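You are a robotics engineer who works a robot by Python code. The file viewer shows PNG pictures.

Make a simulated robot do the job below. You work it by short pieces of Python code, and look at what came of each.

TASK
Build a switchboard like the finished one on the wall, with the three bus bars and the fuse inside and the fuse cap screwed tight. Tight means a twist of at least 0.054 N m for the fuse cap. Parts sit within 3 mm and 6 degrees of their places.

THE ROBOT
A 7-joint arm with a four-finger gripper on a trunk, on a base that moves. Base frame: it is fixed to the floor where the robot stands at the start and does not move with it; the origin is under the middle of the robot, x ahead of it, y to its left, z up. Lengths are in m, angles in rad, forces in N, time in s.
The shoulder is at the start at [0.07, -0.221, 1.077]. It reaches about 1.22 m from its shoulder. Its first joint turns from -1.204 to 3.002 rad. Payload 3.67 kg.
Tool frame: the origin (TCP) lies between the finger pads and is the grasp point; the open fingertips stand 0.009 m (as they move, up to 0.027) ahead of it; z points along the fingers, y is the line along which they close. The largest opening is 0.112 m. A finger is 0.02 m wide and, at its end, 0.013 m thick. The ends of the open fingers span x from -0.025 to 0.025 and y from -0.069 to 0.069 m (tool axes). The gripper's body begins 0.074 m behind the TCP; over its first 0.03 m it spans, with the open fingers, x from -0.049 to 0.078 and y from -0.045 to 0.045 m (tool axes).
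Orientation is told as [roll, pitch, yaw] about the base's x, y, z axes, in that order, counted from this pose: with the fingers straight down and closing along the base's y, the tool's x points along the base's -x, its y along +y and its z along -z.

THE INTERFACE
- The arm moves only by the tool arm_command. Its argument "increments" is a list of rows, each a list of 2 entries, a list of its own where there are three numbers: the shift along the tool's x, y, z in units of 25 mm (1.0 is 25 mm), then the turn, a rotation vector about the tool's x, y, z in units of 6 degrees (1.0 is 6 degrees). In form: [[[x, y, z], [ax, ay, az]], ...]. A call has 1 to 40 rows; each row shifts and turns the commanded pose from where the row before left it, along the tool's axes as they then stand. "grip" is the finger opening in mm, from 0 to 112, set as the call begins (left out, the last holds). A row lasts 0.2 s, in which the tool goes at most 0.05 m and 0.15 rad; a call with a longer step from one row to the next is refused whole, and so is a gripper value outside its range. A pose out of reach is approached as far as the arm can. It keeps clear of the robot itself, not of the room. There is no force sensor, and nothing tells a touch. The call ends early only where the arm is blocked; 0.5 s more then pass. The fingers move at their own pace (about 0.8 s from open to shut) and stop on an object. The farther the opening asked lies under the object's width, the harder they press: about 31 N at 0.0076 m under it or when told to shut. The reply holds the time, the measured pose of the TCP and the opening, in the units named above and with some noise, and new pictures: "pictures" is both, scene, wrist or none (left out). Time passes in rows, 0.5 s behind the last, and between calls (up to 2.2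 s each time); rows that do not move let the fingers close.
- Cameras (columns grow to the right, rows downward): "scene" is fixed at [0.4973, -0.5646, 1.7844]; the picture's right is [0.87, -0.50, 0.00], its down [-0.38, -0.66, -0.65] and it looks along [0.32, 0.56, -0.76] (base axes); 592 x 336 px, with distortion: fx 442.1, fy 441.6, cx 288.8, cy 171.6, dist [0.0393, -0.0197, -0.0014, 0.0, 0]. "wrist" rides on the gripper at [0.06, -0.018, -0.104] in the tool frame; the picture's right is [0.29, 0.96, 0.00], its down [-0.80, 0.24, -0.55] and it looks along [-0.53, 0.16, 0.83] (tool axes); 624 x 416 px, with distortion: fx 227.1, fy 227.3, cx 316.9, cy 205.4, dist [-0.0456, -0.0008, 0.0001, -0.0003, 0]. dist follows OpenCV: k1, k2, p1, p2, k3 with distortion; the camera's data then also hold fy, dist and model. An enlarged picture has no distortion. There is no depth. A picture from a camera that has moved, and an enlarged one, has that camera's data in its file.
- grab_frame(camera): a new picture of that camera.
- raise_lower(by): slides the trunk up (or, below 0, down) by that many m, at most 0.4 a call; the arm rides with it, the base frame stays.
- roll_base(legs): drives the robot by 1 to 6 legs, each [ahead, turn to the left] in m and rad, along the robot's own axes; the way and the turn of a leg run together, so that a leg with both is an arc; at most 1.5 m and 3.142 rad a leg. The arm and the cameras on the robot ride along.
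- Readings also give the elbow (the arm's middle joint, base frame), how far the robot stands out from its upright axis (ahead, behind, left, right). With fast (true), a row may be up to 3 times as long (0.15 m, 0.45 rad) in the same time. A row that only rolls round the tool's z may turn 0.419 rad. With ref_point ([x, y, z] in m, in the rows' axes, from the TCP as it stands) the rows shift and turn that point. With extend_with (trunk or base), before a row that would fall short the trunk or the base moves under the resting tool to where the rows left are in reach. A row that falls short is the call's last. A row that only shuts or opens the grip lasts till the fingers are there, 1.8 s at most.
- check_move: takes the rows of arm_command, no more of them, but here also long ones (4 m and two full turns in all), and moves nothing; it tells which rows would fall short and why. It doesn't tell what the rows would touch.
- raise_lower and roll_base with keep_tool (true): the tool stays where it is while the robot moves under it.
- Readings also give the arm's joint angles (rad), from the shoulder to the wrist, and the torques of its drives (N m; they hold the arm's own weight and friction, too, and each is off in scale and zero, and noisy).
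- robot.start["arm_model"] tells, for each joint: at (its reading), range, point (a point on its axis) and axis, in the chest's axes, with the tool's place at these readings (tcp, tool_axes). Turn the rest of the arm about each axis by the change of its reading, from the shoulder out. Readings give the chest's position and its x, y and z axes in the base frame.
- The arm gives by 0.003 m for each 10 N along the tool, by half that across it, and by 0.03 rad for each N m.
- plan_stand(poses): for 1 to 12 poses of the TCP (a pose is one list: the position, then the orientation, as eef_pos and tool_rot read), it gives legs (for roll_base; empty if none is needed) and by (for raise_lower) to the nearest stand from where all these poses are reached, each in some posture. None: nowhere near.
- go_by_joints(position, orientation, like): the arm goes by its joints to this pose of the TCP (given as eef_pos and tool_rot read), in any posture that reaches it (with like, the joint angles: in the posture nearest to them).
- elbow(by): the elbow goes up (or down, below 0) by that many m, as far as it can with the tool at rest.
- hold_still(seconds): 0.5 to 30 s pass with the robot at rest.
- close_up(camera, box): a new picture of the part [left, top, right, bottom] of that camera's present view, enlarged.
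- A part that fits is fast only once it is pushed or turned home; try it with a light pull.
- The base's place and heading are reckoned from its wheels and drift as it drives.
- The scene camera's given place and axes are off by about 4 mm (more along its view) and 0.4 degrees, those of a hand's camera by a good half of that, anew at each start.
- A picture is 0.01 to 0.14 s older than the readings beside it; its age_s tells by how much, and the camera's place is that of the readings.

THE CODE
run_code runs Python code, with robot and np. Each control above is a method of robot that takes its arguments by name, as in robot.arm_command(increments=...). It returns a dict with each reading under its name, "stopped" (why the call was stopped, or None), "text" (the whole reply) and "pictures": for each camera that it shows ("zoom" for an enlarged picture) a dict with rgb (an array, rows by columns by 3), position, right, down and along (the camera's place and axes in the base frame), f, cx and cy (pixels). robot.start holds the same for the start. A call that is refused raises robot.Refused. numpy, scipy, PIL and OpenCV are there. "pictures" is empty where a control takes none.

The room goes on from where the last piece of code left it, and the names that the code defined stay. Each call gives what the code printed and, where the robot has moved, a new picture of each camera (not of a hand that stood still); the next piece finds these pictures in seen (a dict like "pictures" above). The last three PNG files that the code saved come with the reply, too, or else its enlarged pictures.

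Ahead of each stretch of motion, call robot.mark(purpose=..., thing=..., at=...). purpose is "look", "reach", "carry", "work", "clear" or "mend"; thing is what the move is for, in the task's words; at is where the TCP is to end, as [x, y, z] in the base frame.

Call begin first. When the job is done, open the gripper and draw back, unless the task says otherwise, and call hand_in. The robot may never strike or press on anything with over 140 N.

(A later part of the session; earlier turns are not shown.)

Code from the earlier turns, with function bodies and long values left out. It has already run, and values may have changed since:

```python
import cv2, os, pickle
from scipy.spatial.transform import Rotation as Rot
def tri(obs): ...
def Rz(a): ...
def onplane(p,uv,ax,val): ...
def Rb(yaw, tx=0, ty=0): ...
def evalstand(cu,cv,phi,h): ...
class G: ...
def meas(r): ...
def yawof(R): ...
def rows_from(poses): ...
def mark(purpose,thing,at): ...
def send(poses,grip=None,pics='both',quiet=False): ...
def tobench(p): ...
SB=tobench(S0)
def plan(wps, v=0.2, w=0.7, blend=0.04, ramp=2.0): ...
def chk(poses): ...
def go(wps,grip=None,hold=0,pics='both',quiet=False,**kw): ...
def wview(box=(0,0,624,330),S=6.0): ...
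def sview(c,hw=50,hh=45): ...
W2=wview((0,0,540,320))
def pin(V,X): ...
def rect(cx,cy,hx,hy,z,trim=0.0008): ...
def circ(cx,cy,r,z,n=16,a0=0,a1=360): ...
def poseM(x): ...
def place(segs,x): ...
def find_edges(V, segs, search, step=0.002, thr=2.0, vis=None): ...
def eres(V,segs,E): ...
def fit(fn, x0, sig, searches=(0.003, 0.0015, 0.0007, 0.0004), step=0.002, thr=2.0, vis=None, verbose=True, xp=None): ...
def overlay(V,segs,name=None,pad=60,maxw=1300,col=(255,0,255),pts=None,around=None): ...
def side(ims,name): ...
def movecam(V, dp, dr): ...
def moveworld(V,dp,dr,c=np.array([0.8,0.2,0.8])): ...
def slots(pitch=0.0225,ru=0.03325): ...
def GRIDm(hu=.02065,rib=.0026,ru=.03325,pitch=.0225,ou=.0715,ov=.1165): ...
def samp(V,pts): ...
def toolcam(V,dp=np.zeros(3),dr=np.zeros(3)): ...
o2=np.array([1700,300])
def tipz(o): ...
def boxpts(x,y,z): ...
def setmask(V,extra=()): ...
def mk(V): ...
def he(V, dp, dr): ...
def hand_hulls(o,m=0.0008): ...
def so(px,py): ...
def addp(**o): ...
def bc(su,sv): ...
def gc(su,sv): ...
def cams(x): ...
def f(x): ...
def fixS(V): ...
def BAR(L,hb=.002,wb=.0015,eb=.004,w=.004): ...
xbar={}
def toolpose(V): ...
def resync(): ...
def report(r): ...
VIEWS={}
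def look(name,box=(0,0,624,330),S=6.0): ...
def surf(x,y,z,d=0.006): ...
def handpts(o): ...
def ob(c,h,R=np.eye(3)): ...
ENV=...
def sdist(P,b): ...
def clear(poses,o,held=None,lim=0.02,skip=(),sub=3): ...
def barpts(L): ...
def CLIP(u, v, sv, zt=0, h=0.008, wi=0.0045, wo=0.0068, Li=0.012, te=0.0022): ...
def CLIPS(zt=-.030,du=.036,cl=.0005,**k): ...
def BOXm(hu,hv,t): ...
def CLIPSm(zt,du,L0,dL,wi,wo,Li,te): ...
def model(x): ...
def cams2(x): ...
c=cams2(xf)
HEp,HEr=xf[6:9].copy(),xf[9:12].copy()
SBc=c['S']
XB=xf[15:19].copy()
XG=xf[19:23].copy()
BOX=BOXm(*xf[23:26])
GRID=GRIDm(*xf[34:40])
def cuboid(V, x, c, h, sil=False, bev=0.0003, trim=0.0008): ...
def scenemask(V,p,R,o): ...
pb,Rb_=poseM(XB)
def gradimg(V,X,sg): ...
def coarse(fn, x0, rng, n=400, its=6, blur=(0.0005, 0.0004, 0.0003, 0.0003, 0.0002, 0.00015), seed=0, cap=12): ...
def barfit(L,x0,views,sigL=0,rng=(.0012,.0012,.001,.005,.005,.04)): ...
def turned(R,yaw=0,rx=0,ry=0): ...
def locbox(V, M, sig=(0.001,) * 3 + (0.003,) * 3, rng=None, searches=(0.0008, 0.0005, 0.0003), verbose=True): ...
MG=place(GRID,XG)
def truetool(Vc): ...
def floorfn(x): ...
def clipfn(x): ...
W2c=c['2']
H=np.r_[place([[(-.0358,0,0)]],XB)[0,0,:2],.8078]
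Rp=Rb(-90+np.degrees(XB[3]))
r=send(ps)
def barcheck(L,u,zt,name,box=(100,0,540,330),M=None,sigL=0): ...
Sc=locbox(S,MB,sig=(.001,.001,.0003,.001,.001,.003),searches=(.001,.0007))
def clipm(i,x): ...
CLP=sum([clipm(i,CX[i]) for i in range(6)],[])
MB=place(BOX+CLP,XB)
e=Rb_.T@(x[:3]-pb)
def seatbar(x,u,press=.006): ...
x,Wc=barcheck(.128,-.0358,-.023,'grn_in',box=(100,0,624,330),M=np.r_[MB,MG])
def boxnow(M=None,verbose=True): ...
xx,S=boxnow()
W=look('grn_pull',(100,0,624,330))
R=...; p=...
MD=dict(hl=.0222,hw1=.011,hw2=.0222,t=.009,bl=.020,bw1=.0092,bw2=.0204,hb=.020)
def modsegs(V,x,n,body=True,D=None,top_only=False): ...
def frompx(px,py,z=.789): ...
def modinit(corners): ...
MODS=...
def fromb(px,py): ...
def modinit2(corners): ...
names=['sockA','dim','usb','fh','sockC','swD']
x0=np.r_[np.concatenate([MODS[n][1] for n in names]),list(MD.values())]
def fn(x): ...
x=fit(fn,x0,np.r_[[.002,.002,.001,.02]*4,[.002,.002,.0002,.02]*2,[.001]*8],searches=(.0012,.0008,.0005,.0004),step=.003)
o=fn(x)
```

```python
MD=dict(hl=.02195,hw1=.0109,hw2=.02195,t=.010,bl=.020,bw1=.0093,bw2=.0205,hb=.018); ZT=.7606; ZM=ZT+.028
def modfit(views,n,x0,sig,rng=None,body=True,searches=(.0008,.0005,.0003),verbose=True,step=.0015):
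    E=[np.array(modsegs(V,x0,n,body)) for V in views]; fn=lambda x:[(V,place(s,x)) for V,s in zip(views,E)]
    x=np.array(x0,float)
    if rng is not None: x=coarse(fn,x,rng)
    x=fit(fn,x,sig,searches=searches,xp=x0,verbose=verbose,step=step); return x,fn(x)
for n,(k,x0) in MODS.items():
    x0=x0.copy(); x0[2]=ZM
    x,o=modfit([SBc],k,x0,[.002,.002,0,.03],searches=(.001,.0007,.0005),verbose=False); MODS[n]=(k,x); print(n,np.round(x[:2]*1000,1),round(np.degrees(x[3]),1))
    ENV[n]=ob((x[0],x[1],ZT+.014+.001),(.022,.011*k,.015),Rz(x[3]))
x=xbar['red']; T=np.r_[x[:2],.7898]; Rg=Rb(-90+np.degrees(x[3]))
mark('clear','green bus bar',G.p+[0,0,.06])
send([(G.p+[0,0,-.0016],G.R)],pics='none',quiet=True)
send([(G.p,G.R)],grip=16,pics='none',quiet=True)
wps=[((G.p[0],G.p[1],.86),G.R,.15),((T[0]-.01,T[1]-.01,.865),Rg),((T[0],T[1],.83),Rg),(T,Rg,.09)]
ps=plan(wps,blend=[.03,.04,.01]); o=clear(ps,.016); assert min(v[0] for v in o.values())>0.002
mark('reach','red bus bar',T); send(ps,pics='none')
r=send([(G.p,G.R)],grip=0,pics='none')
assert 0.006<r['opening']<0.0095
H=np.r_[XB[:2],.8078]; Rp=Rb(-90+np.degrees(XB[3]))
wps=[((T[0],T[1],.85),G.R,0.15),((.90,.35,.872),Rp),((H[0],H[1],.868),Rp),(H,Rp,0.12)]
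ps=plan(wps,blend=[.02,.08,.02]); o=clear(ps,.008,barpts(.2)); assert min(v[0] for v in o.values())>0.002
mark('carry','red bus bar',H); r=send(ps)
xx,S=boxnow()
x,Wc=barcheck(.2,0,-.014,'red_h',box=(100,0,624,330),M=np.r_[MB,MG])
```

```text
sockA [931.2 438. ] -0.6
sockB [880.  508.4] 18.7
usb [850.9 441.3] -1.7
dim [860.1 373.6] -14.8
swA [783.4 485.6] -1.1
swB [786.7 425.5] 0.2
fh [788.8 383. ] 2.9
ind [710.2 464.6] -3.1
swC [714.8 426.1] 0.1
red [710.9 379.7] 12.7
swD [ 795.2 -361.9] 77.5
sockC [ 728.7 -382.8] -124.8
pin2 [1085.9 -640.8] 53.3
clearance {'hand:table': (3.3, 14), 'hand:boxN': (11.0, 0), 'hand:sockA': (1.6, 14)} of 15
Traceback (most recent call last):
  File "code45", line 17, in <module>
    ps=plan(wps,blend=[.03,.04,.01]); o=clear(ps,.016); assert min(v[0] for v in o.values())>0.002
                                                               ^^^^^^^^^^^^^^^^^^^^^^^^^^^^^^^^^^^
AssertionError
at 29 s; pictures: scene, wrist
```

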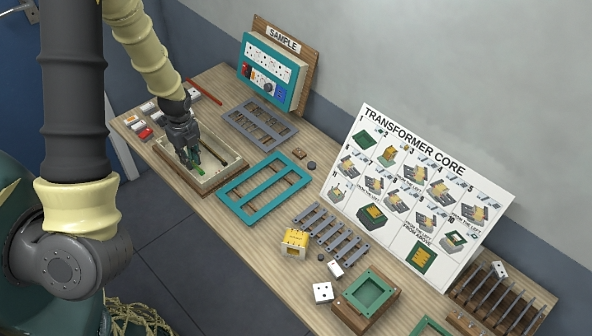

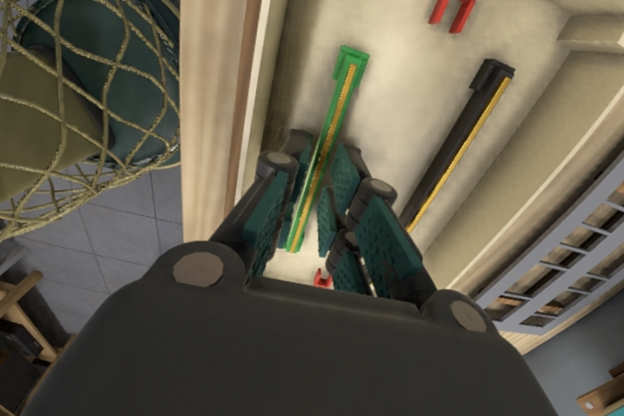

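```python
ct=toolcam(VIEWS.get('w2',W2),HEp,HEr)
for xx_ in(.024,.022):
    P=onplane(ct,np.array([(935,925),(960,928),(1000,945),(1050,970),(1058,1010),(1085,1065),(1120,1138),(1283,1250),(1186,1189)])+o2,0,xx_); print(np.round(np.c_[P[:,1]-.0111,tipz(.0222)-P[:,2]]*1000,1).tolist())
    P=onplane(ct,np.array([(700,855),(660,835),(570,826),(553,870),(530,905),(492,958),(350,1010),(487,993)])+o2,0,xx_); print(np.round(np.c_[-P[:,1]-.0111,tipz(.0222)-P[:,2]]*1000,1).tolist())
```

```text
[[0.2, -0.0], [3.0, -1.5], [7.0, 0.2], [11.6, 3.5], [10.2, 14.5], [10.2, 26.4], [10.1, 39.4], [19.4, 50.9], [13.7, 45.3]]
[[1.1, -0.1], [5.2, -2.7], [13.3, 2.9], [13.2, 16.3], [13.8, 26.0], [14.8, 38.4], [21.1, 52.3], [14.1, 44.4]]
[[1.8, -7.1], [4.8, -8.7], [8.9, -6.9], [13.8, -3.4], [12.3, 8.3], [12.3, 20.7], [12.2, 34.5], [22.0, 46.6], [16.1, 40.7]]
[[0.8, -7.1], [5.1, -9.9], [13.6, -4.0], [13.5, 10.2], [14.2, 20.3], [15.2, 33.4], [21.9, 48.0], [14.5, 39.8]]
at 29 s; pictures: none, as the robot has not moved
```

```python
def handpts(o):
    t=tipz(o); P=[surf((-.032,.032),(-.045,.045),(-.074,-.135)),surf((-.049,-.03),(-.02,.02),(-.08,-.13)),surf((.045,.078),(-.037,.0),(-.09,-.135))]
    a=np.linspace(0,2*np.pi,24,endpoint=False)
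    for z in np.arange(-.135,-.28,-.012): r=.036 if z>-.165 else .05; P.append(np.c_[r*np.cos(a),r*np.sin(a),np.full(24,z)])
    for sy in(1,-1):
        for sx in(1,-1):
            P.append(surf((sx*.005,sx*.025),(sy*o/2,sy*(o/2+.0135)),(t,t-.04),.003))
            for s in np.linspace(0,1,6):
                y=(o/2+.0135)*(1-s)+.0292*s; z=(t-.0465)*(1-s)-.0746*s; P.append(surf((sx*.004,sx*.026),(sy*(y-.008),sy*(y+.009)),(z-.006,z+.006)))
    return np.concatenate(P)
def okclear(o,m=.002): 
    assert min([v[0] for v in o.values()]+[1])>m,'too close'
ps=plan(wps,blend=[.03,.04,.01]); okclear(clear(ps,.016))
mark('reach','red bus bar',T); send(ps,pics='none')
r=send([(G.p,G.R)],grip=0,pics='none')
assert 0.006<r['opening']<0.0095
H=np.r_[XB[:2],.8078]; Rp=Rb(-90+np.degrees(XB[3]))
wps=[((T[0],T[1],.85),G.R,0.15),((.90,.35,.872),Rp),((H[0],H[1],.868),Rp),(H,Rp,0.12)]
ps=plan(wps,blend=[.02,.08,.02]); okclear(clear(ps,.008,barpts(.2)))
mark('carry','red bus bar',H); r=send(ps)
xx,S=boxnow()
x,Wc=barcheck(.2,0,-.014,'red_h',box=(100,0,624,330),M=np.r_[MB,MG])
```

```text
clearance {'hand:table': (3.3, 14), 'hand:boxN': (11.6, 0), 'hand:sockA': (5.0, 12)} of 15
t 32.9 stop None p [980.5 442.3 788.5] err [ 0.2  0.1 -1.3] rot err [ 0.05  0.12 -0.04] open 16.3
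  q [ 2.12 -0.23 -0.03  1.3   0.2  -0.82  2.16] tau [ 59.12   4.69  -2.85 -13.44   0.13   0.15  -0.1 ] chest z 1.0771
t 33.4 stop None p [980.1 442.8 789. ] err [-0.2  0.6 -0.8] rot err [ 0.05  0.12 -0.04] open 8.3
  q [ 2.12 -0.23 -0.03  1.3   0.2  -0.82  2.16] tau [ 58.86   4.48  -3.07 -14.16   0.14   0.17  -0.09] chest z 1.0771
clearance {'hand:table': (7.2, 0), 'hand:sockA': (9.1, 0), 'held:table': (2.9, 0), 'held:boxL': (17.1, 12), 'held:boxR': (16.9, 12)} of 15
t 36.9 stop None p [782.  193.9 807.8] err [-1.3  1.   0. ] rot err [-0.06  0.06  0.09] open 8.3
  q [ 2.51 -0.11  0.02  2.18  0.24 -0.34  1.99] tau [40.84  1.59 -1.45 -6.83  0.15  0.02 -0.06] chest z 1.0767
  by cam: err [-0.28  1.57  0.4 ] rot [-0.06  0.2   0.22]
  n [735] med px [0.11]
box moved [-0.12 -0.12 -0.22  0.29 -0.68  0.22]
  n [1192] med px [0.38]
  cam shift [ 0.28 -0.93 -0.67] [-0.17  0.02 -0.13]
  n [740] med px [0.1]
  cam shift [0.17 0.22 0.08] [ 0.02 -0.   -0.02]
  n [235, 115] med px [0.46, 0.17]
tool-cmd [ 0.03  0.99 -0.26] [-0.23  0.22  0.09]
bar top in box frame [ -0.9362   1.5151 -12.9137] yaw -0.007140599127303964 tilt [-0.2067  0.6412] in tool [ 0.5945 -0.8994 16.0897] L 0.2
at 37 s; pictures: scene, wrist, a.png
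```

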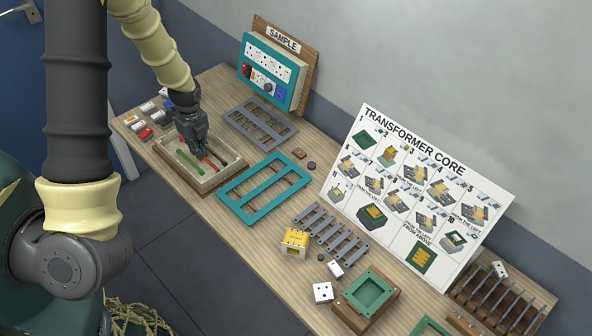

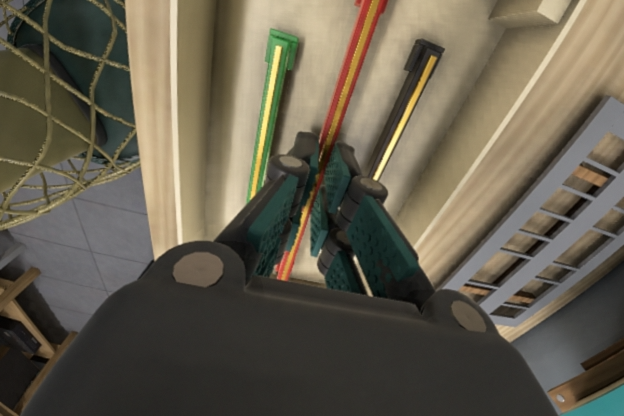

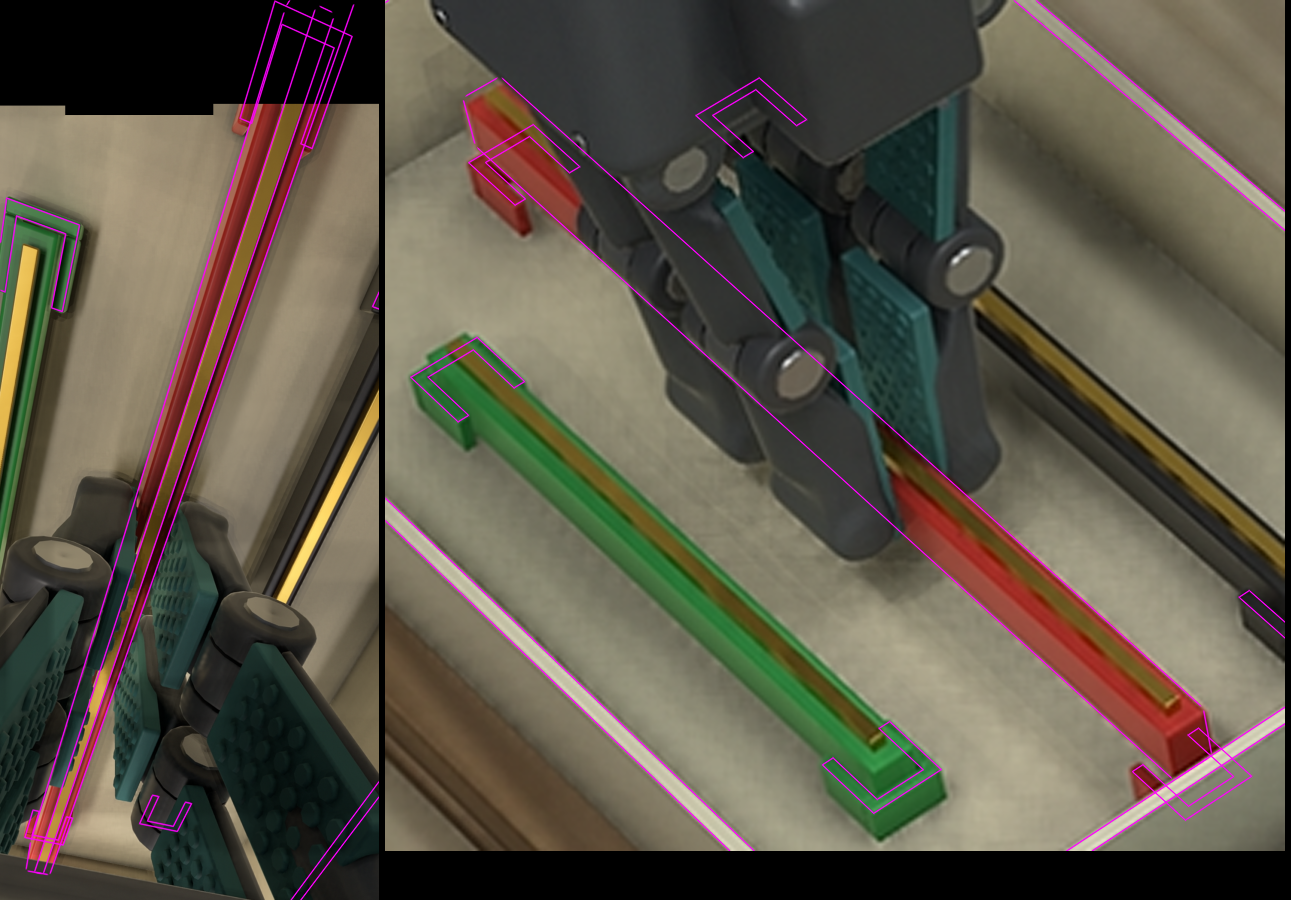

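```python
mark('work','red bus bar',G.p+[0,0,-.010]); zs=seatbar(x,0.0,press=.007)
x,Wc=barcheck(.2,0,-.023,'red_in',box=(100,0,624,330),M=np.r_[MB,MG])
e=Rb_.T@(x[:3]-pb); assert e[2]<-.0215
go([(np.r_[G.p[:2],zs+.0022],G.R,0.04)],pics='none')
xx,S=boxnow()
side([overlay(S,MB,maxw=900),cv2.imread('a.png')[...,::-1]],'a.png')
```

```text
d [  0.9267  -1.6206 -10.0863]
t 38.2 stop None p [783.7 191.4 798.1] err [-0.4  0.1  7.4] rot err [ 0.11 -0.06  0.26] open 8.3
  q [ 2.48 -0.11  0.02  2.18  0.24 -0.31  1.98] tau [29.76  1.64 -1.47 -4.98  0.28  0.52 -0.09] chest z 1.0778
  by cam: err [-0.23 -0.06  7.64] rot [ 0.16 -0.07  0.15]
  n [1115] med px [0.29]
  cam shift [ 0.13  0.46 -0.21] [-0.2   0.13 -0.03]
  n [713] med px [0.09]
  cam shift [0.01 0.38 0.1 ] [ 0.02  0.   -0.06]
  n [240, 92] med px [0.36, 0.14]
tool-cmd [-0.05  0.53  7.67] [-0.04  0.06  0.11]
bar top in box frame [ -0.0152   6.4291 -22.4662] yaw 0.06909732482654288 tilt [0.2764 0.3585] in tool [ 7.5245 -0.8647 16.4758] L 0.2
t 39.0 stop None p [784.  191.5 798.2] err [-0.2  0.2 -1.7] rot err [ 0.11 -0.    0.26] open 8.3
  q [ 2.49 -0.1   0.02  2.18  0.21 -0.31  2.01] tau [42.92  2.43 -1.87 -7.35  0.17  0.09 -0.17] chest z 1.0771
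  n [718] med px [0.1]
box moved [ 0.24 -0.26 -0.25  0.85 -0.72  0.1 ]
at 39 s; pictures: scene, wrist
```

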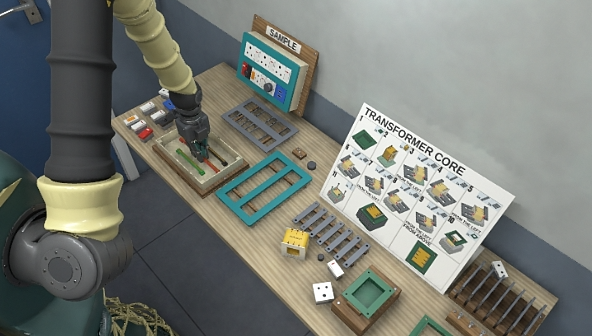

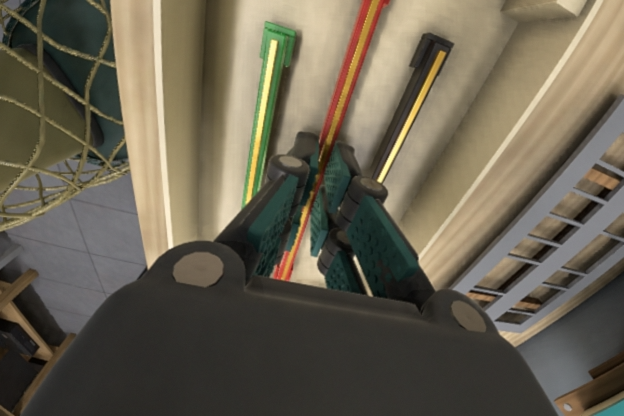

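```python
W=look('red_pull',(100,0,624,330))
for n in('red_in','red_pull'):
    for nm,M in(('box',MB),('grid',MG)):
        V=locbox(he(VIEWS[n],HEp,HEr),M,rng=(.001,)*3+(.001,)*3,sig=(.002,)*3+(.002,)*3,verbose=False); p,R=truetool(V); print(n,nm,np.round(p*1000,2),np.round(yawof(R),2),'cmd',np.round(V['cmd'][0]*1000,2))
M=np.concatenate([place(cuboid(S,XB,(u,0,-.0288),(.004,L/2,.006)),XB) for u,L in((.0358,.164),(0,.2),(-.0358,.128))])
overlay(S,M,'a.png',maxw=1400,col=(0,255,255))
```

```text
red_in box [784.12 192.15 798.41] [ -0.02   0.06 -90.21] cmd [784.17 191.29 790.71]
red_in grid [783.9  191.65 798.45] [ -0.05   0.   -90.16] cmd [784.17 191.29 790.71]
red_pull box [784.13 192.17 798.43] [ -0.08   0.04 -90.21] cmd [784.17 191.29 799.91]
red_pull grid [784.08 191.65 798.49] [ -0.1   -0.01 -90.18] cmd [784.17 191.29 799.91]
at 39 s; pictures: a.png
```

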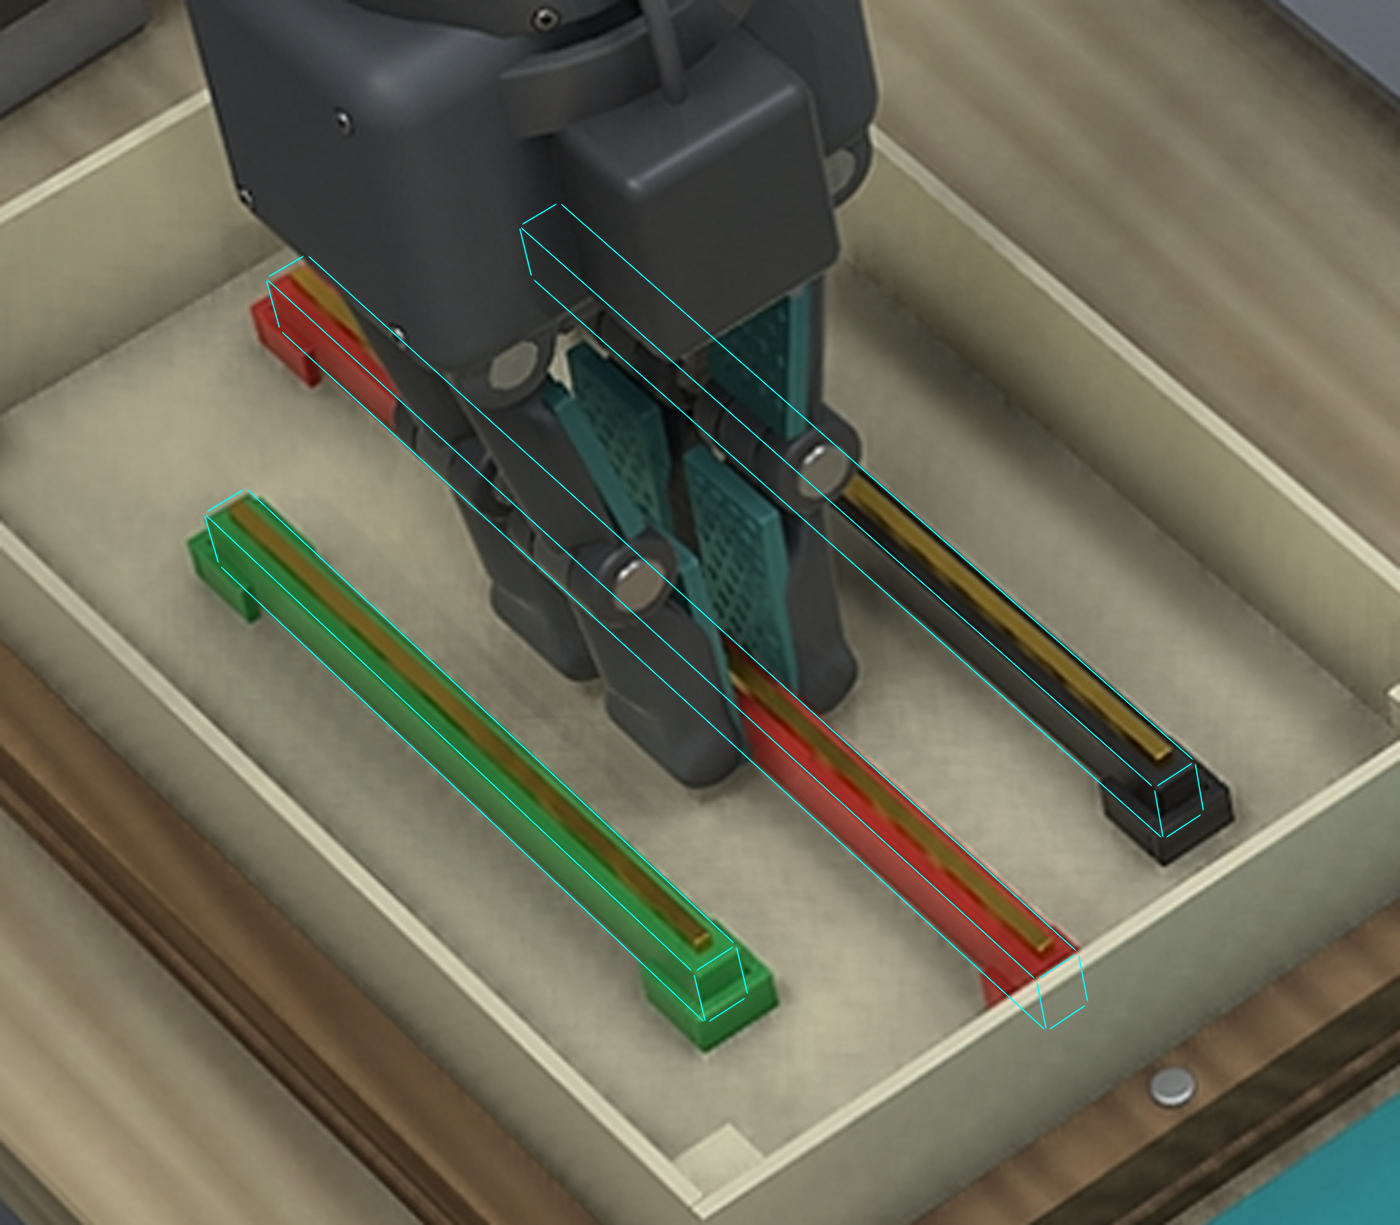

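```python
for V,uv,vv in((c['1'],np.array([880,1876])*1800/1776,(.34,.345,.35)),(SBc,(1205,693),(.04,.045,.05))):
    print([np.round(onplane(V,uv,1,v)[0],4).tolist() for v in vv])
for n,a,b in [('coverBL',(816,459),(777,1850)),('redBL',(847,440),(614,1875))]: print(n,tri([(SBc,a),(c['1'],np.array(b)*1800/1776)]))
AL=19; Rg=Rb(np.degrees(XG[3]),0,-AL)
tipc=np.array([.999,0,XG[2]-.0075+.025*np.sin(np.radians(AL))]); tipc[1]=XG[1]+(tipc[0]-XG[0])*XG[3]
Tg=tipc-Rg[:,2]*tipz(.0252); Hg=Tg-Rg[:,2]*.016; print(Tg,Hg)
wps=[((G.p[0],G.p[1],.855),G.R,.15),(Hg-Rg[:,2]*.05+[-.02,0,0],Rg),(Hg,Rg,.1)]
ps=plan(wps,blend=[.03,.03],w=.7); clear(ps,.031,lim=.04); clear([(Tg,Rg)],.031,lim=.04,sub=0); chk(ps)
```

```text
[[1.0112, 0.34, 0.8778], [0.9765, 0.345, 0.8961], [0.9418, 0.35, 0.9144]]
[[1.0693, 0.04, 0.8545], [1.0743, 0.045, 0.8479], [1.0794, 0.05, 0.8414]]
coverBL (array([1.0369, 0.3126, 0.8692]), [np.float64(0.0007735167931757903), np.float64(0.00077351679317562)])
redBL (array([1.044 , 0.2916, 0.8901]), [np.float64(0.0009701468294694543), np.float64(0.0009701468294694405)])
[0.9902 0.1765 0.7985] [0.985  0.1765 0.8136]
clearance {'hand:table': (16.2, 0), 'hand:boxN': (36.2, 0), 'hand:boxF': (20.2, 9), 'hand:sknob': (26.3, 17), 'hand:sample': (39.8, 17)} of 18
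clearance {'hand:table': (4.8, 0), 'hand:sample': (31.6, 0), 'hand:sknob': (24.5, 0)} of 1
every row is in reach
at 39 s; pictures: scene, wrist
```

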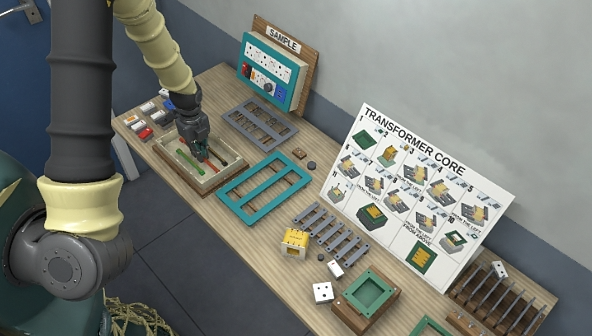

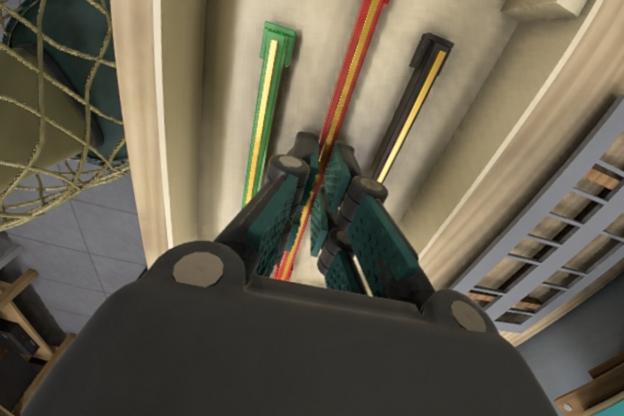

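```python
mark('clear','red bus bar',G.p+[0,0,.055])
send([(G.p+[0,0,-.001],G.R)],grip=31,pics='none',quiet=True)
ps=plan(wps,blend=[.03,.03],w=.7)
mark('reach','module grid',Tg); send(ps)
W=look('grid_h',(60,0,624,330)); Wc=locbox(W,MG,rng=(.0012,)*3+(.001,)*3,sig=(.002,)*3+(.002,)*3); p,R=truetool(Wc)
print('tool-cmd',np.round((p-G.p)*1000,2),np.round(np.degrees(Rot.from_matrix(R@G.R.T).as_rotvec()),2))
S=fixS(sview((1.0,.176,.80),50,45))
def fingeredges(p,R,o):
    t=tipz(o); s=[]
    for sy in(1,-1):
        for sx in(1,-1): s+=rect(sx*.015,sy*(o/2+.0065),.01,.0065,t,0)
    return np.array(s)@R.T+p
F=fingeredges(p,R,.031)
side([overlay(Wc,np.r_[MG,F],around=np.r_[F,place([[(-.07,-.05,0),(.03,.05,0)]],XG)],maxw=1000),overlay(S,np.r_[MG,F],around=F,pad=90,maxw=800)],'a.png')
```

```text
t 44.0 stop None p [984.7 175.4 813.3] err [-0.3 -1.2 -0.3] rot err [ 0.05  0.03 -0.19] open 31.4
  q [ 2.4   0.01 -0.08  1.93 -0.58 -0.21  1.07] tau [47.47 -3.8  -2.07 -9.75  0.11  0.47  0.04] chest z 1.0771
  by cam: err [-0.41 -1.42 -0.65] rot [-0.02  0.1  -0.29]
  n [741] med px [0.31]
  cam shift [-2.13  1.02  0.04] [ 0.01 -0.13  0.05]
tool-cmd [-2.63 -0.43 -0.67] [-0.01 -0.03 -0.23]
at 44 s; pictures: scene, wrist, a.png
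```

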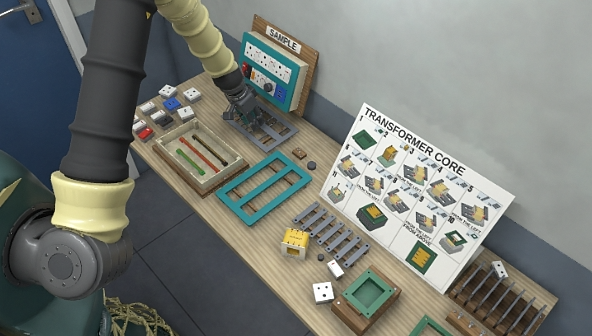

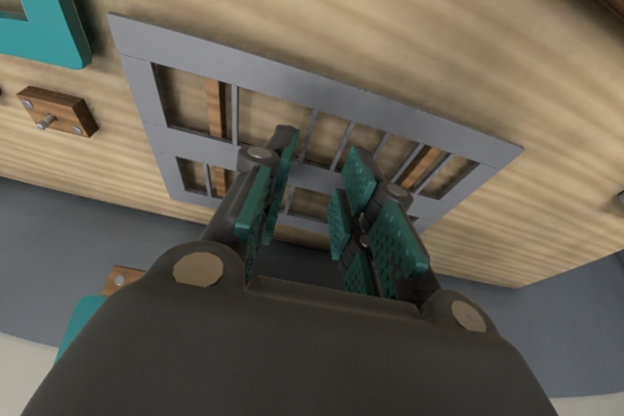

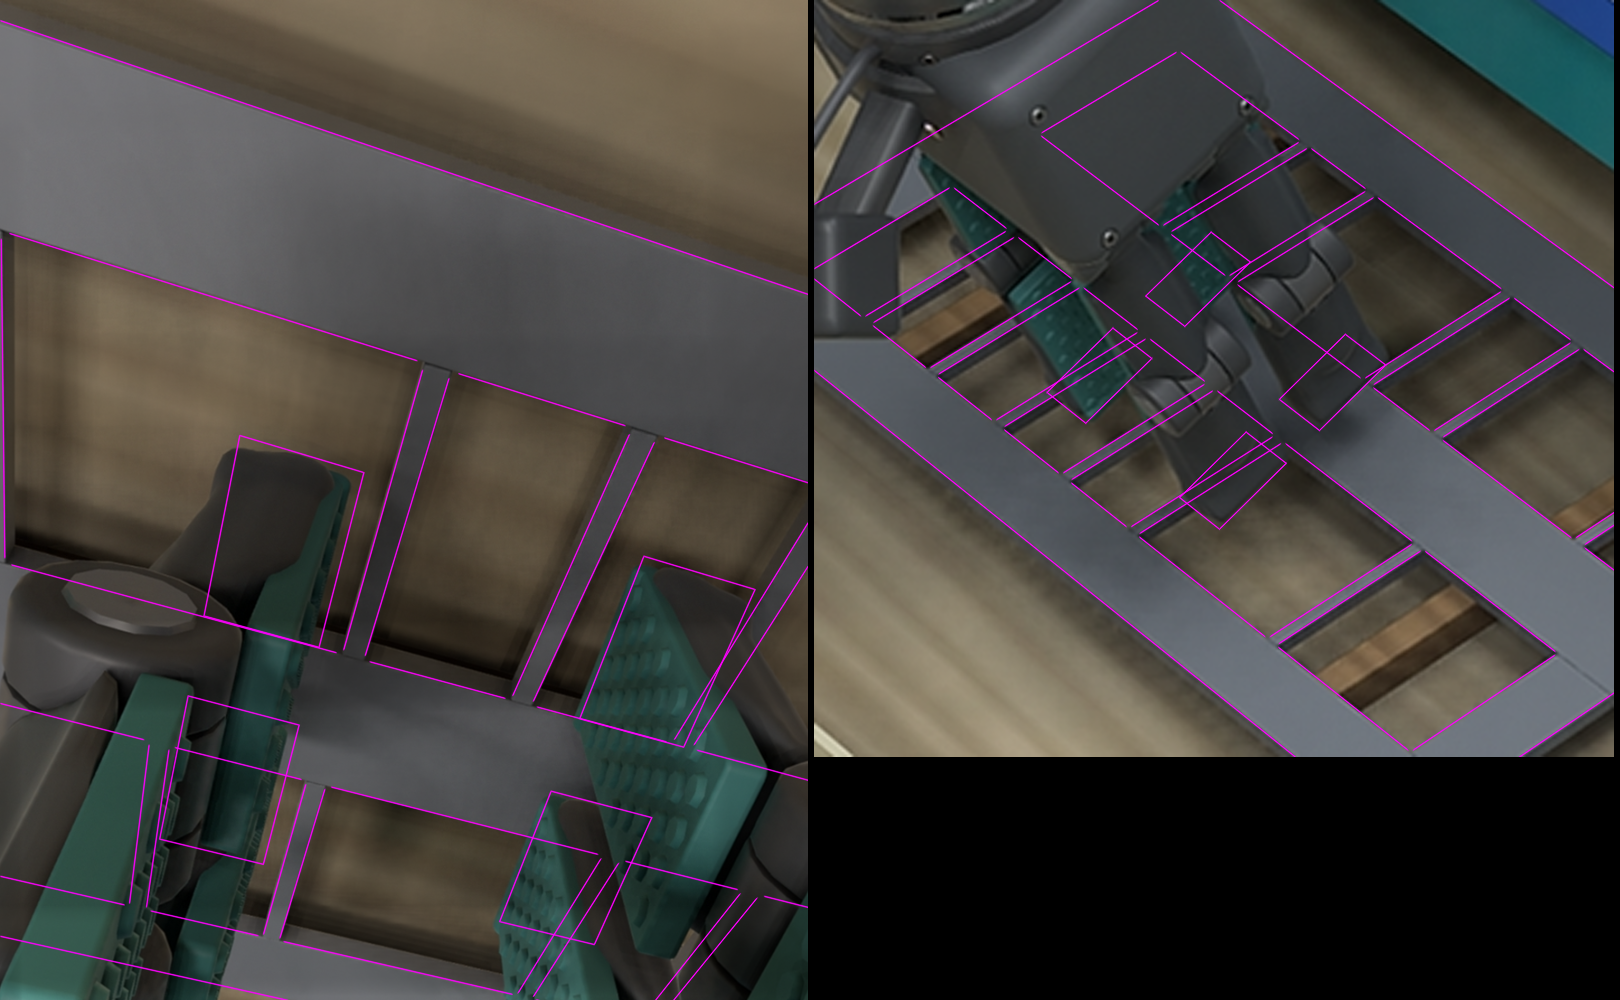

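```python
HEp=HEp+[.0011,.00085,0]; E0=np.array([-.0008,-.0006,0]); G.p=G.p+E0
def look(name,box=(0,0,624,330),S=6.0):
    W=wview(box,S); setmask(W); VIEWS[name]=W; return cal(W)
def cal(W):
    V=he(W,HEp,HEr); V['position']=V['position']+E0; return V
p,R=truetool(Wc); e=p-G.p; print(e*1000)
go([(Tg-e,turned(G.R,np.radians(.2)),.06)],pics='none')
r=send([(G.p,G.R)],grip=0)
W=look('grid_g',(60,0,624,330))
fn=lambda x:[(W,place(GRID,x))]
x=coarse(fn,np.r_[XG,0,0],[.001,.001,.001,.004,.003,.003]); x=fit(fn,x,[.002]*3+[.01]*3,searches=(.0007,.0004)); print((x-np.r_[XG,0,0])*1000)
overlay(W,place(GRID,x),'a.png',around=place([[(-.07,-.05,0),(.03,.05,0)]],XG),maxw=900)
```

```text
[-0.797  -0.6835 -0.3112]
t 45.1 stop None p [990.9 177.  798. ] err [-0.1 -0.1 -0.8] rot err [ 0.05 -0.14 -0.5 ] open 31.4
  q [ 2.37  0.01 -0.09  1.91 -0.58 -0.19  1.07] tau [47.95 -2.89 -1.84 -9.83 -0.02  0.44 -0.05] chest z 1.0771
t 45.7 stop None p [990.7 177.3 798.2] err [-0.4  0.1 -0.6] rot err [0.16 0.04 0.05] open 25.6
  q [ 2.37  0.01 -0.09  1.92 -0.58 -0.19  1.06] tau [48.2  -3.42 -2.   -9.46  0.12  0.42  0.01] chest z 1.0771
  by cam: err [-0.29 -1.1   0.13] rot [-0.01 -0.07  0.09]
  n [685] med px [0.35]
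[ 0.753  -0.7895  0.4541  9.3763  0.1946  0.7627]
at 46 s; pictures: scene, wrist, a.png
```

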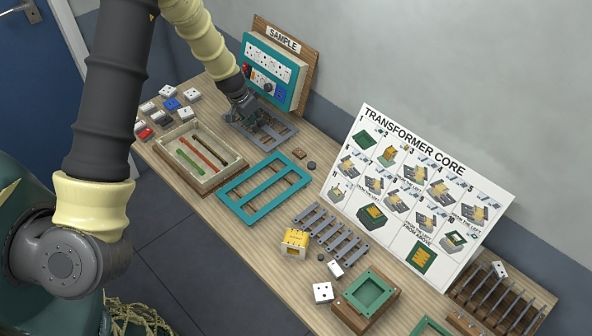

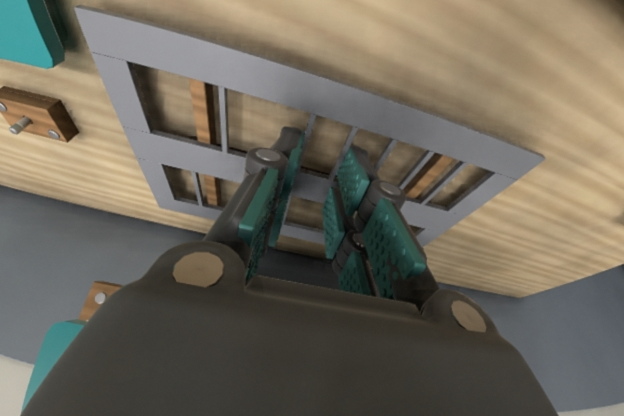

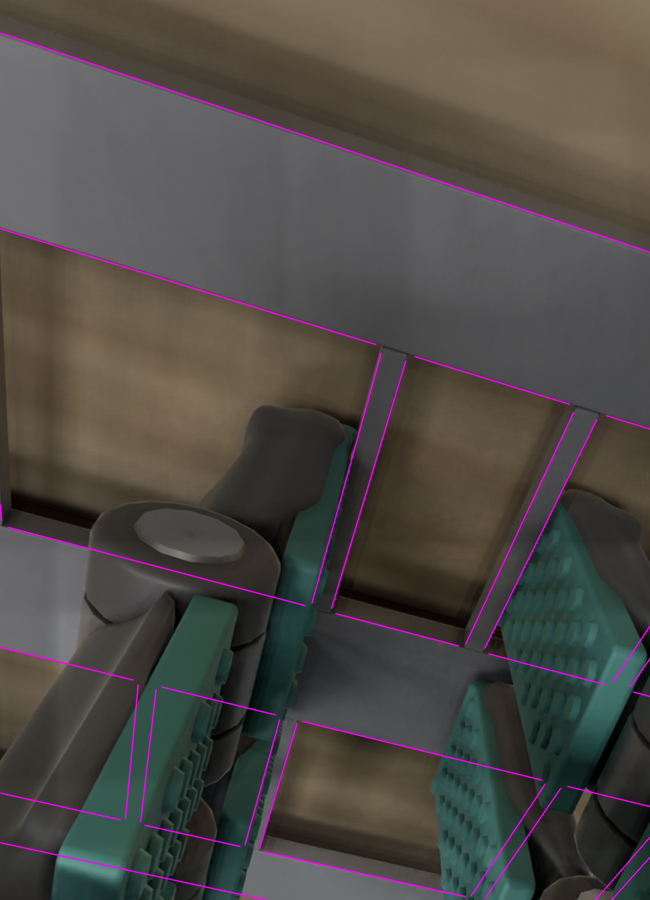

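```python
pg,Rgr=poseM(x); p,R=truetool(W); gin=R.T@(pg-p); gR=R.T@Rgr
heldG=surf((-.0712,.0712),(-.116,.116),(-.004,0),.008)@gR.T+gin
Rn=turned(G.R,XB[3]-x[3]); Hn=np.r_[XB[:2],XB[2]+.011]-Rn@gin
wps=[(G.p+[-.003,0,.02],G.R,.08),(np.r_[.925,Hn[1]-.008,Hn[2]+.02],Rn,.15),(Hn+[0,0,.02],Rn,.15),(Hn,Rn,.06)]
ps=plan(wps,blend=[.01,.03,.012]); o=clear(ps,.0256,heldG); okclear(o)
mark('carry','module grid',Hn); send(ps)
W=look('grid_hb',(0,0,624,330)); S=scenemask(fixS(sview((.785,.193,.81),66,52)),G.p,G.R,.0256)
p,R=truetool(W); pg=p+R@gin; x0=np.r_[pg,XB[3],0,0]
fn=lambda x:[(W,place(GRID,x))]
xw=coarse(fn,x0,[.001,.001,.0015,.004,.01,.02]); xw=fit(fn,xw,[.002]*3+[.01,.02,.02],searches=(.0007,.0004)); print('wrist: in tool',R.T@(xw[:3]-p)*1000,gin*1000,np.degrees(xw[3:]))
fn=lambda x:[(S,place(GRID,x))]
xs=coarse(fn,xw,[.001,.001,.0005,.004,.003,.003]); xs=fit(fn,xs,[.002]*3+[.01,.01,.01],searches=(.0009,.0006)); print('scene',(xs-np.r_[XB,0,0])*1000)
overlay(W,np.r_[place(GRID,xw),place(BOX,XB)],'a.png',maxw=1500); overlay(S,np.r_[place(GRID,xs),place(BOX,XB)],'b.png',maxw=1200,pad=20)
```

```text
clearance {'hand:table': (6.9, 0), 'held:table': (10.2, 0), 'held:boxN': (6.5, 12), 'held:boxF': (6.3, 12), 'held:boxL': (6.5, 12), 'held:boxR': (6.2, 12)} of 13
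t 50.3 stop None p [761.7 194.2 839.5] err [ 0.3  1.2 -2. ] rot err [-0.11  0.21 -0.28] open 25.6
  q [ 2.57  0.08  0.27  2.34 -1.57 -0.44  2.25] tau [38.04 -0.51  2.89 -6.91 -0.05 -0.37  0.01] chest z 1.0771
  by cam: err [ 1.02 -0.43 -1.52] rot [-0.18  0.18 -0.22]
  n [686] med px [0.35]
wrist: in tool [-12.17     0.0794  31.7806] [-12.2248   0.1204  31.8167] [-0.6582 -0.1571  0.2806]
  n [763] med px [0.19]
scene [-0.5566 -0.4597 10.4179 -5.6417 -1.7561  5.3323]
at 50 s; pictures: scene, wrist, a.png, b.png
```

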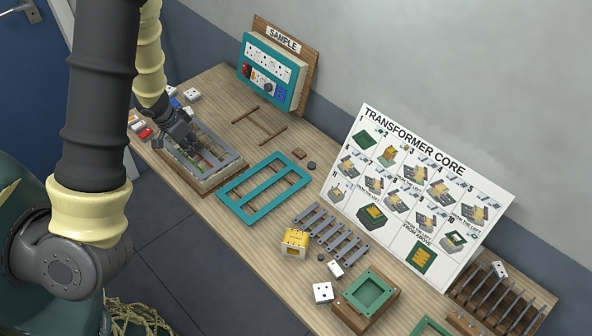

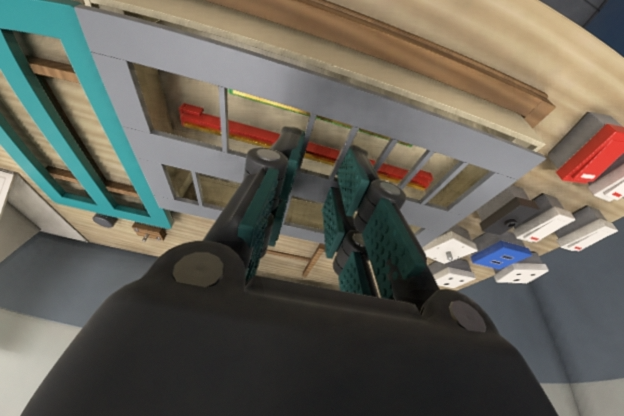

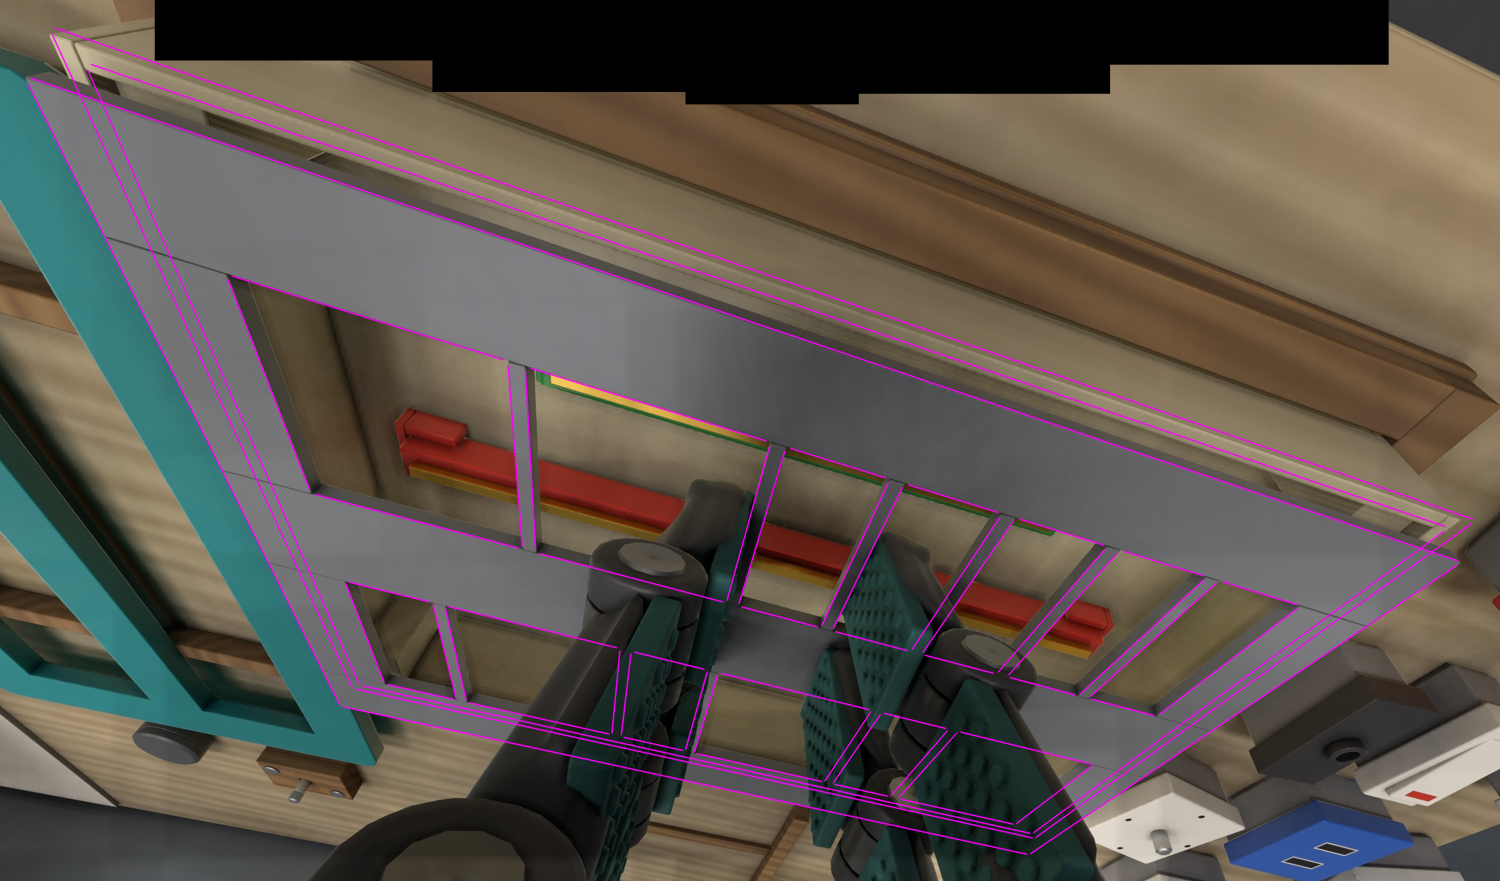

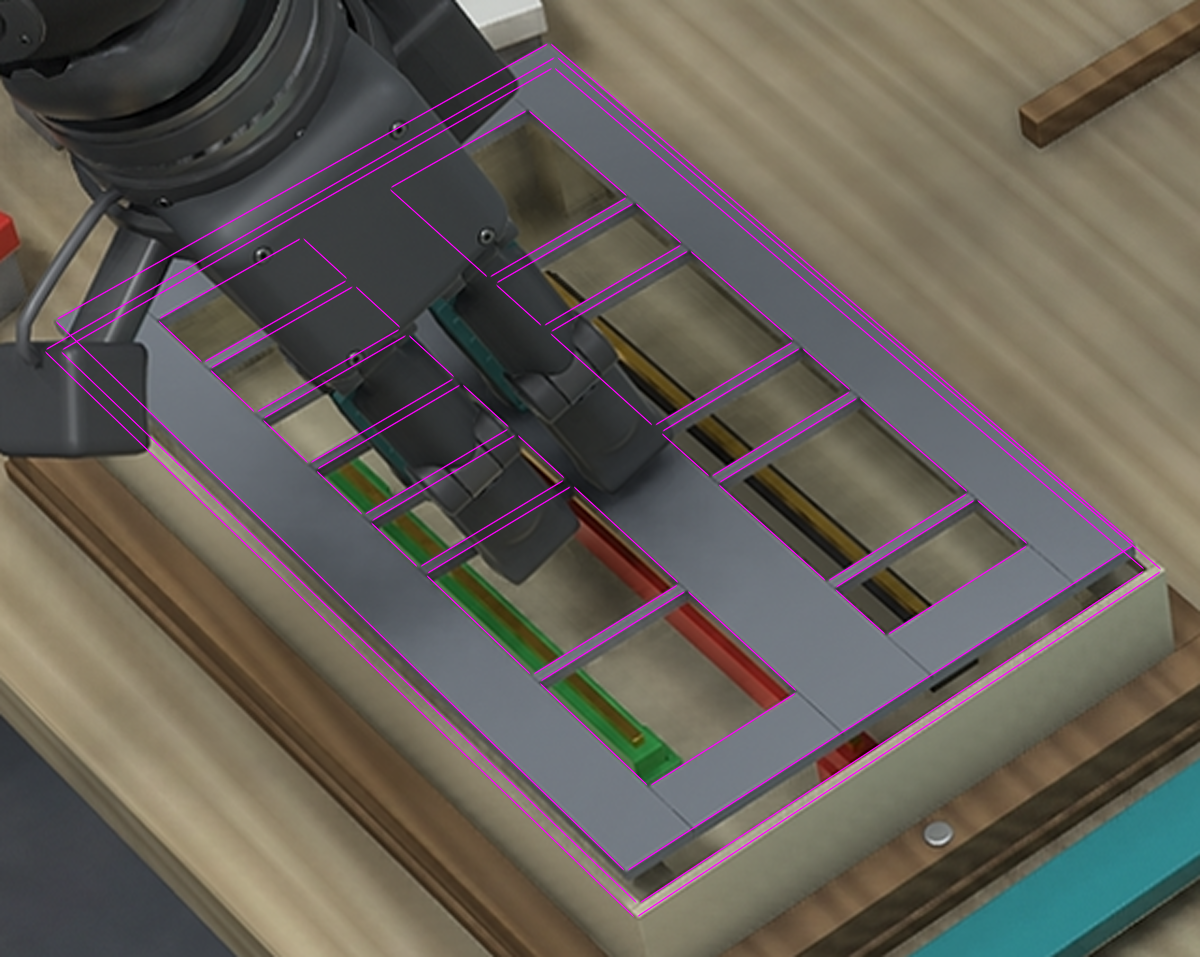

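```python
Bs=np.array(BOX); BN=Bs[[0,4]]; BNR=Bs[[0,4,2,6]]
def hide(V,hull):
    m=V['mask'].copy(); cv2.fillConvexPoly(m,cv2.convexHull(pin(V,hull)[0].astype(np.int32)),1); return dict(V,mask=m)
def gridbox(W,S,xg0):
    hull=place(boxpts((-.072,.072),(-.117,.117),(.0005,-.0045))[None],xg0)[0]; Sh=hide(S,hull)
    V0=locbox(W,place(GRID,xg0),rng=(.001,)*3+(.001,)*3,sig=(.002,)*3+(.002,)*3); Wh=hide(V0,hull)
    def fn(x):
        g=place(GRID,x[:6]); xb=XB+[x[6],x[7],0,x[8]]; Vw=moveworld(V0,x[9:12],x[12:15],xg0[:3])
        return [(S,g),(Vw,g),(Sh,place(BOX,xb)),(dict(Vw,mask=Wh['mask']),place(BOX,xb))]
    x=fit(fn,np.r_[xg0,np.zeros(9)],[.002]*3+[.01]*3+[.0005,.0005,.003]+[.001]*3+[.002]*3,searches=(.0008,.0006,.0004))
    xb=XB+[x[6],x[7],0,x[8]]; print('box',x[6:9]*1000,'grid rel box',poseM(xb)[1].T@(x[:3]-xb[:3])*1000,'yaw,rx,ry',np.degrees([x[3]-xb[3],x[4],x[5]]))
    p,R=truetool(fn(x)[1][0]); print('tool-cmd',np.round((p-G.p)*1000,2),np.round(np.degrees(Rot.from_matrix(R@G.R.T).as_rotvec()),2))
    return x[:6],xb,fn(x)
xg_,xb_,o=gridbox(W,S,xs)
ims=[overlay(o[1][0],np.r_[o[1][1],o[3][1]],around=place([[(-.075,sv*.12,0),(-.06,sv*.09,0)]],XB),pad=40,maxw=700) for sv in(-1,1)]; side(ims,'a.png')
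```

```text
n [686] med px [0.32]
  cam shift [-0.63  0.78  0.99] [ 0.05  0.02 -0.01]
  n [758, 686, 322, 237] med px [0.2, 0.34, 0.24, 0.17]
box [ 0.4534 -0.423   0.0821] grid rel box [-1.063  -0.0199 10.3934] yaw,rx,ry [-0.3234 -0.0979  0.2697]
tool-cmd [-0.47 -0.26 -0.56] [-0.12  0.17 -0.22]
at 50 s; pictures: a.png
```

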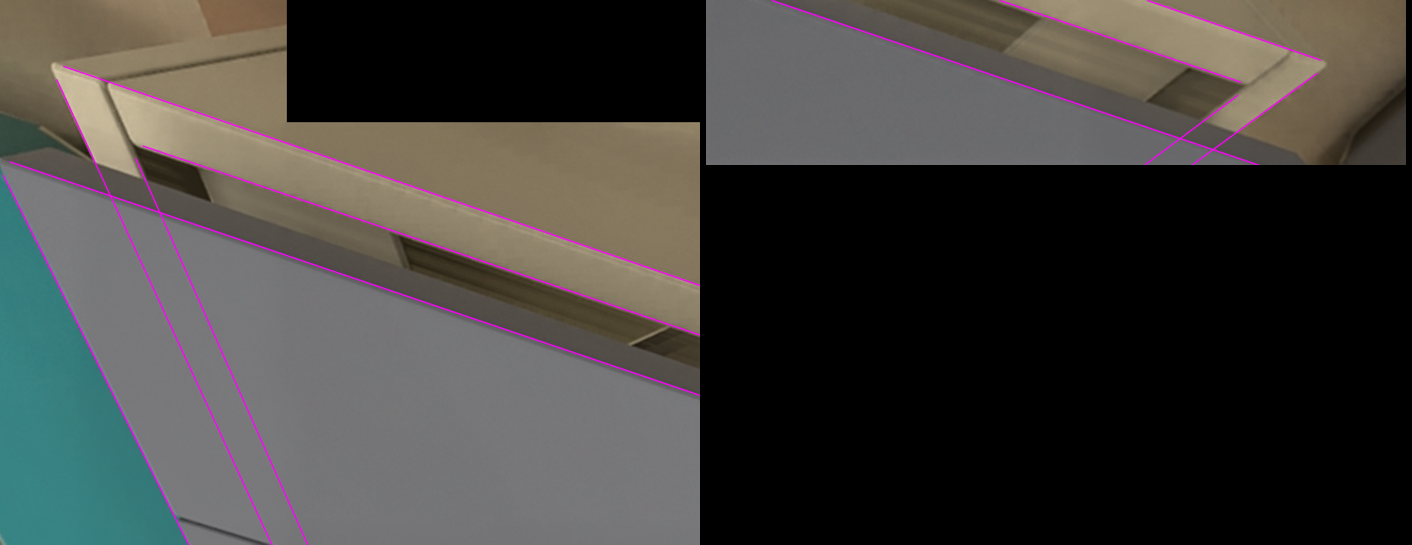

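```python
def moveobj(c,d,yaw=0,rx=0,ry=0):
    # the commanded pose that shifts a held thing's point c by d and turns it about c
    Q=Rot.from_rotvec([rx,ry,yaw]).as_matrix(); return c+np.array(d)+Q@(G.p-c),Q@G.R
d=np.r_[xb_[:2],XB[2]+.0054]-xg_[:3]
pn,Rn=moveobj(xg_[:3],d,xb_[3]-xg_[3],-xg_[4],-xg_[5]); go([(pn,Rn,.04)])
W=look('grid_hb2',(0,0,624,330)); S=scenemask(fixS(sview((.785,.193,.81),66,52)),G.p,G.R,.0256)
fn=lambda x:[(S,place(GRID,x))]
xs=coarse(fn,np.r_[xg_[:3]+d,xb_[3],0,0],[.0007,.0007,.0005,.004,.003,.003]); xs=fit(fn,xs,[.002]*3+[.01,.01,.01],searches=(.0009,.0006))
xg_,xb_,o=gridbox(W,S,xs)
ims=[overlay(o[1][0],np.r_[o[1][1],o[3][1]],around=place([[(-.075,sv*.12,0),(-.06,sv*.09,0)]],XB),pad=40,maxw=700) for sv in(-1,1)]; side(ims,'a.png')
```

```text
t 51.1 stop None p [763.1 192.9 835.1] err [ 0.8 -0.  -1.3] rot err [ 0.17  0.13 -0.13] open 25.6
  q [ 2.56  0.09  0.26  2.35 -1.63 -0.43  2.3 ] tau [37.52 -1.63  3.16 -6.22  0.01 -0.47  0.01] chest z 1.0770
  by cam: err [ 1.07 -0.59 -0.12] rot [ 0.2   0.22 -0.05]
  n [761] med px [0.23]
  n [685] med px [0.32]
  cam shift [-0.6  -0.44  0.37] [-0.02 -0.01  0.02]
  n [761, 685, 241, 235] med px [0.24, 0.34, 0.07, 0.18]
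box [ 0.3805 -0.5138  0.9642] grid rel box [ 0.2318 -0.9683  6.0592] yaw,rx,ry [0.1443 0.2898 0.0254]
tool-cmd [-0.31 -1.54  0.11] [ 0.17  0.19 -0.02]
at 51 s; pictures: scene, wrist, a.png
```

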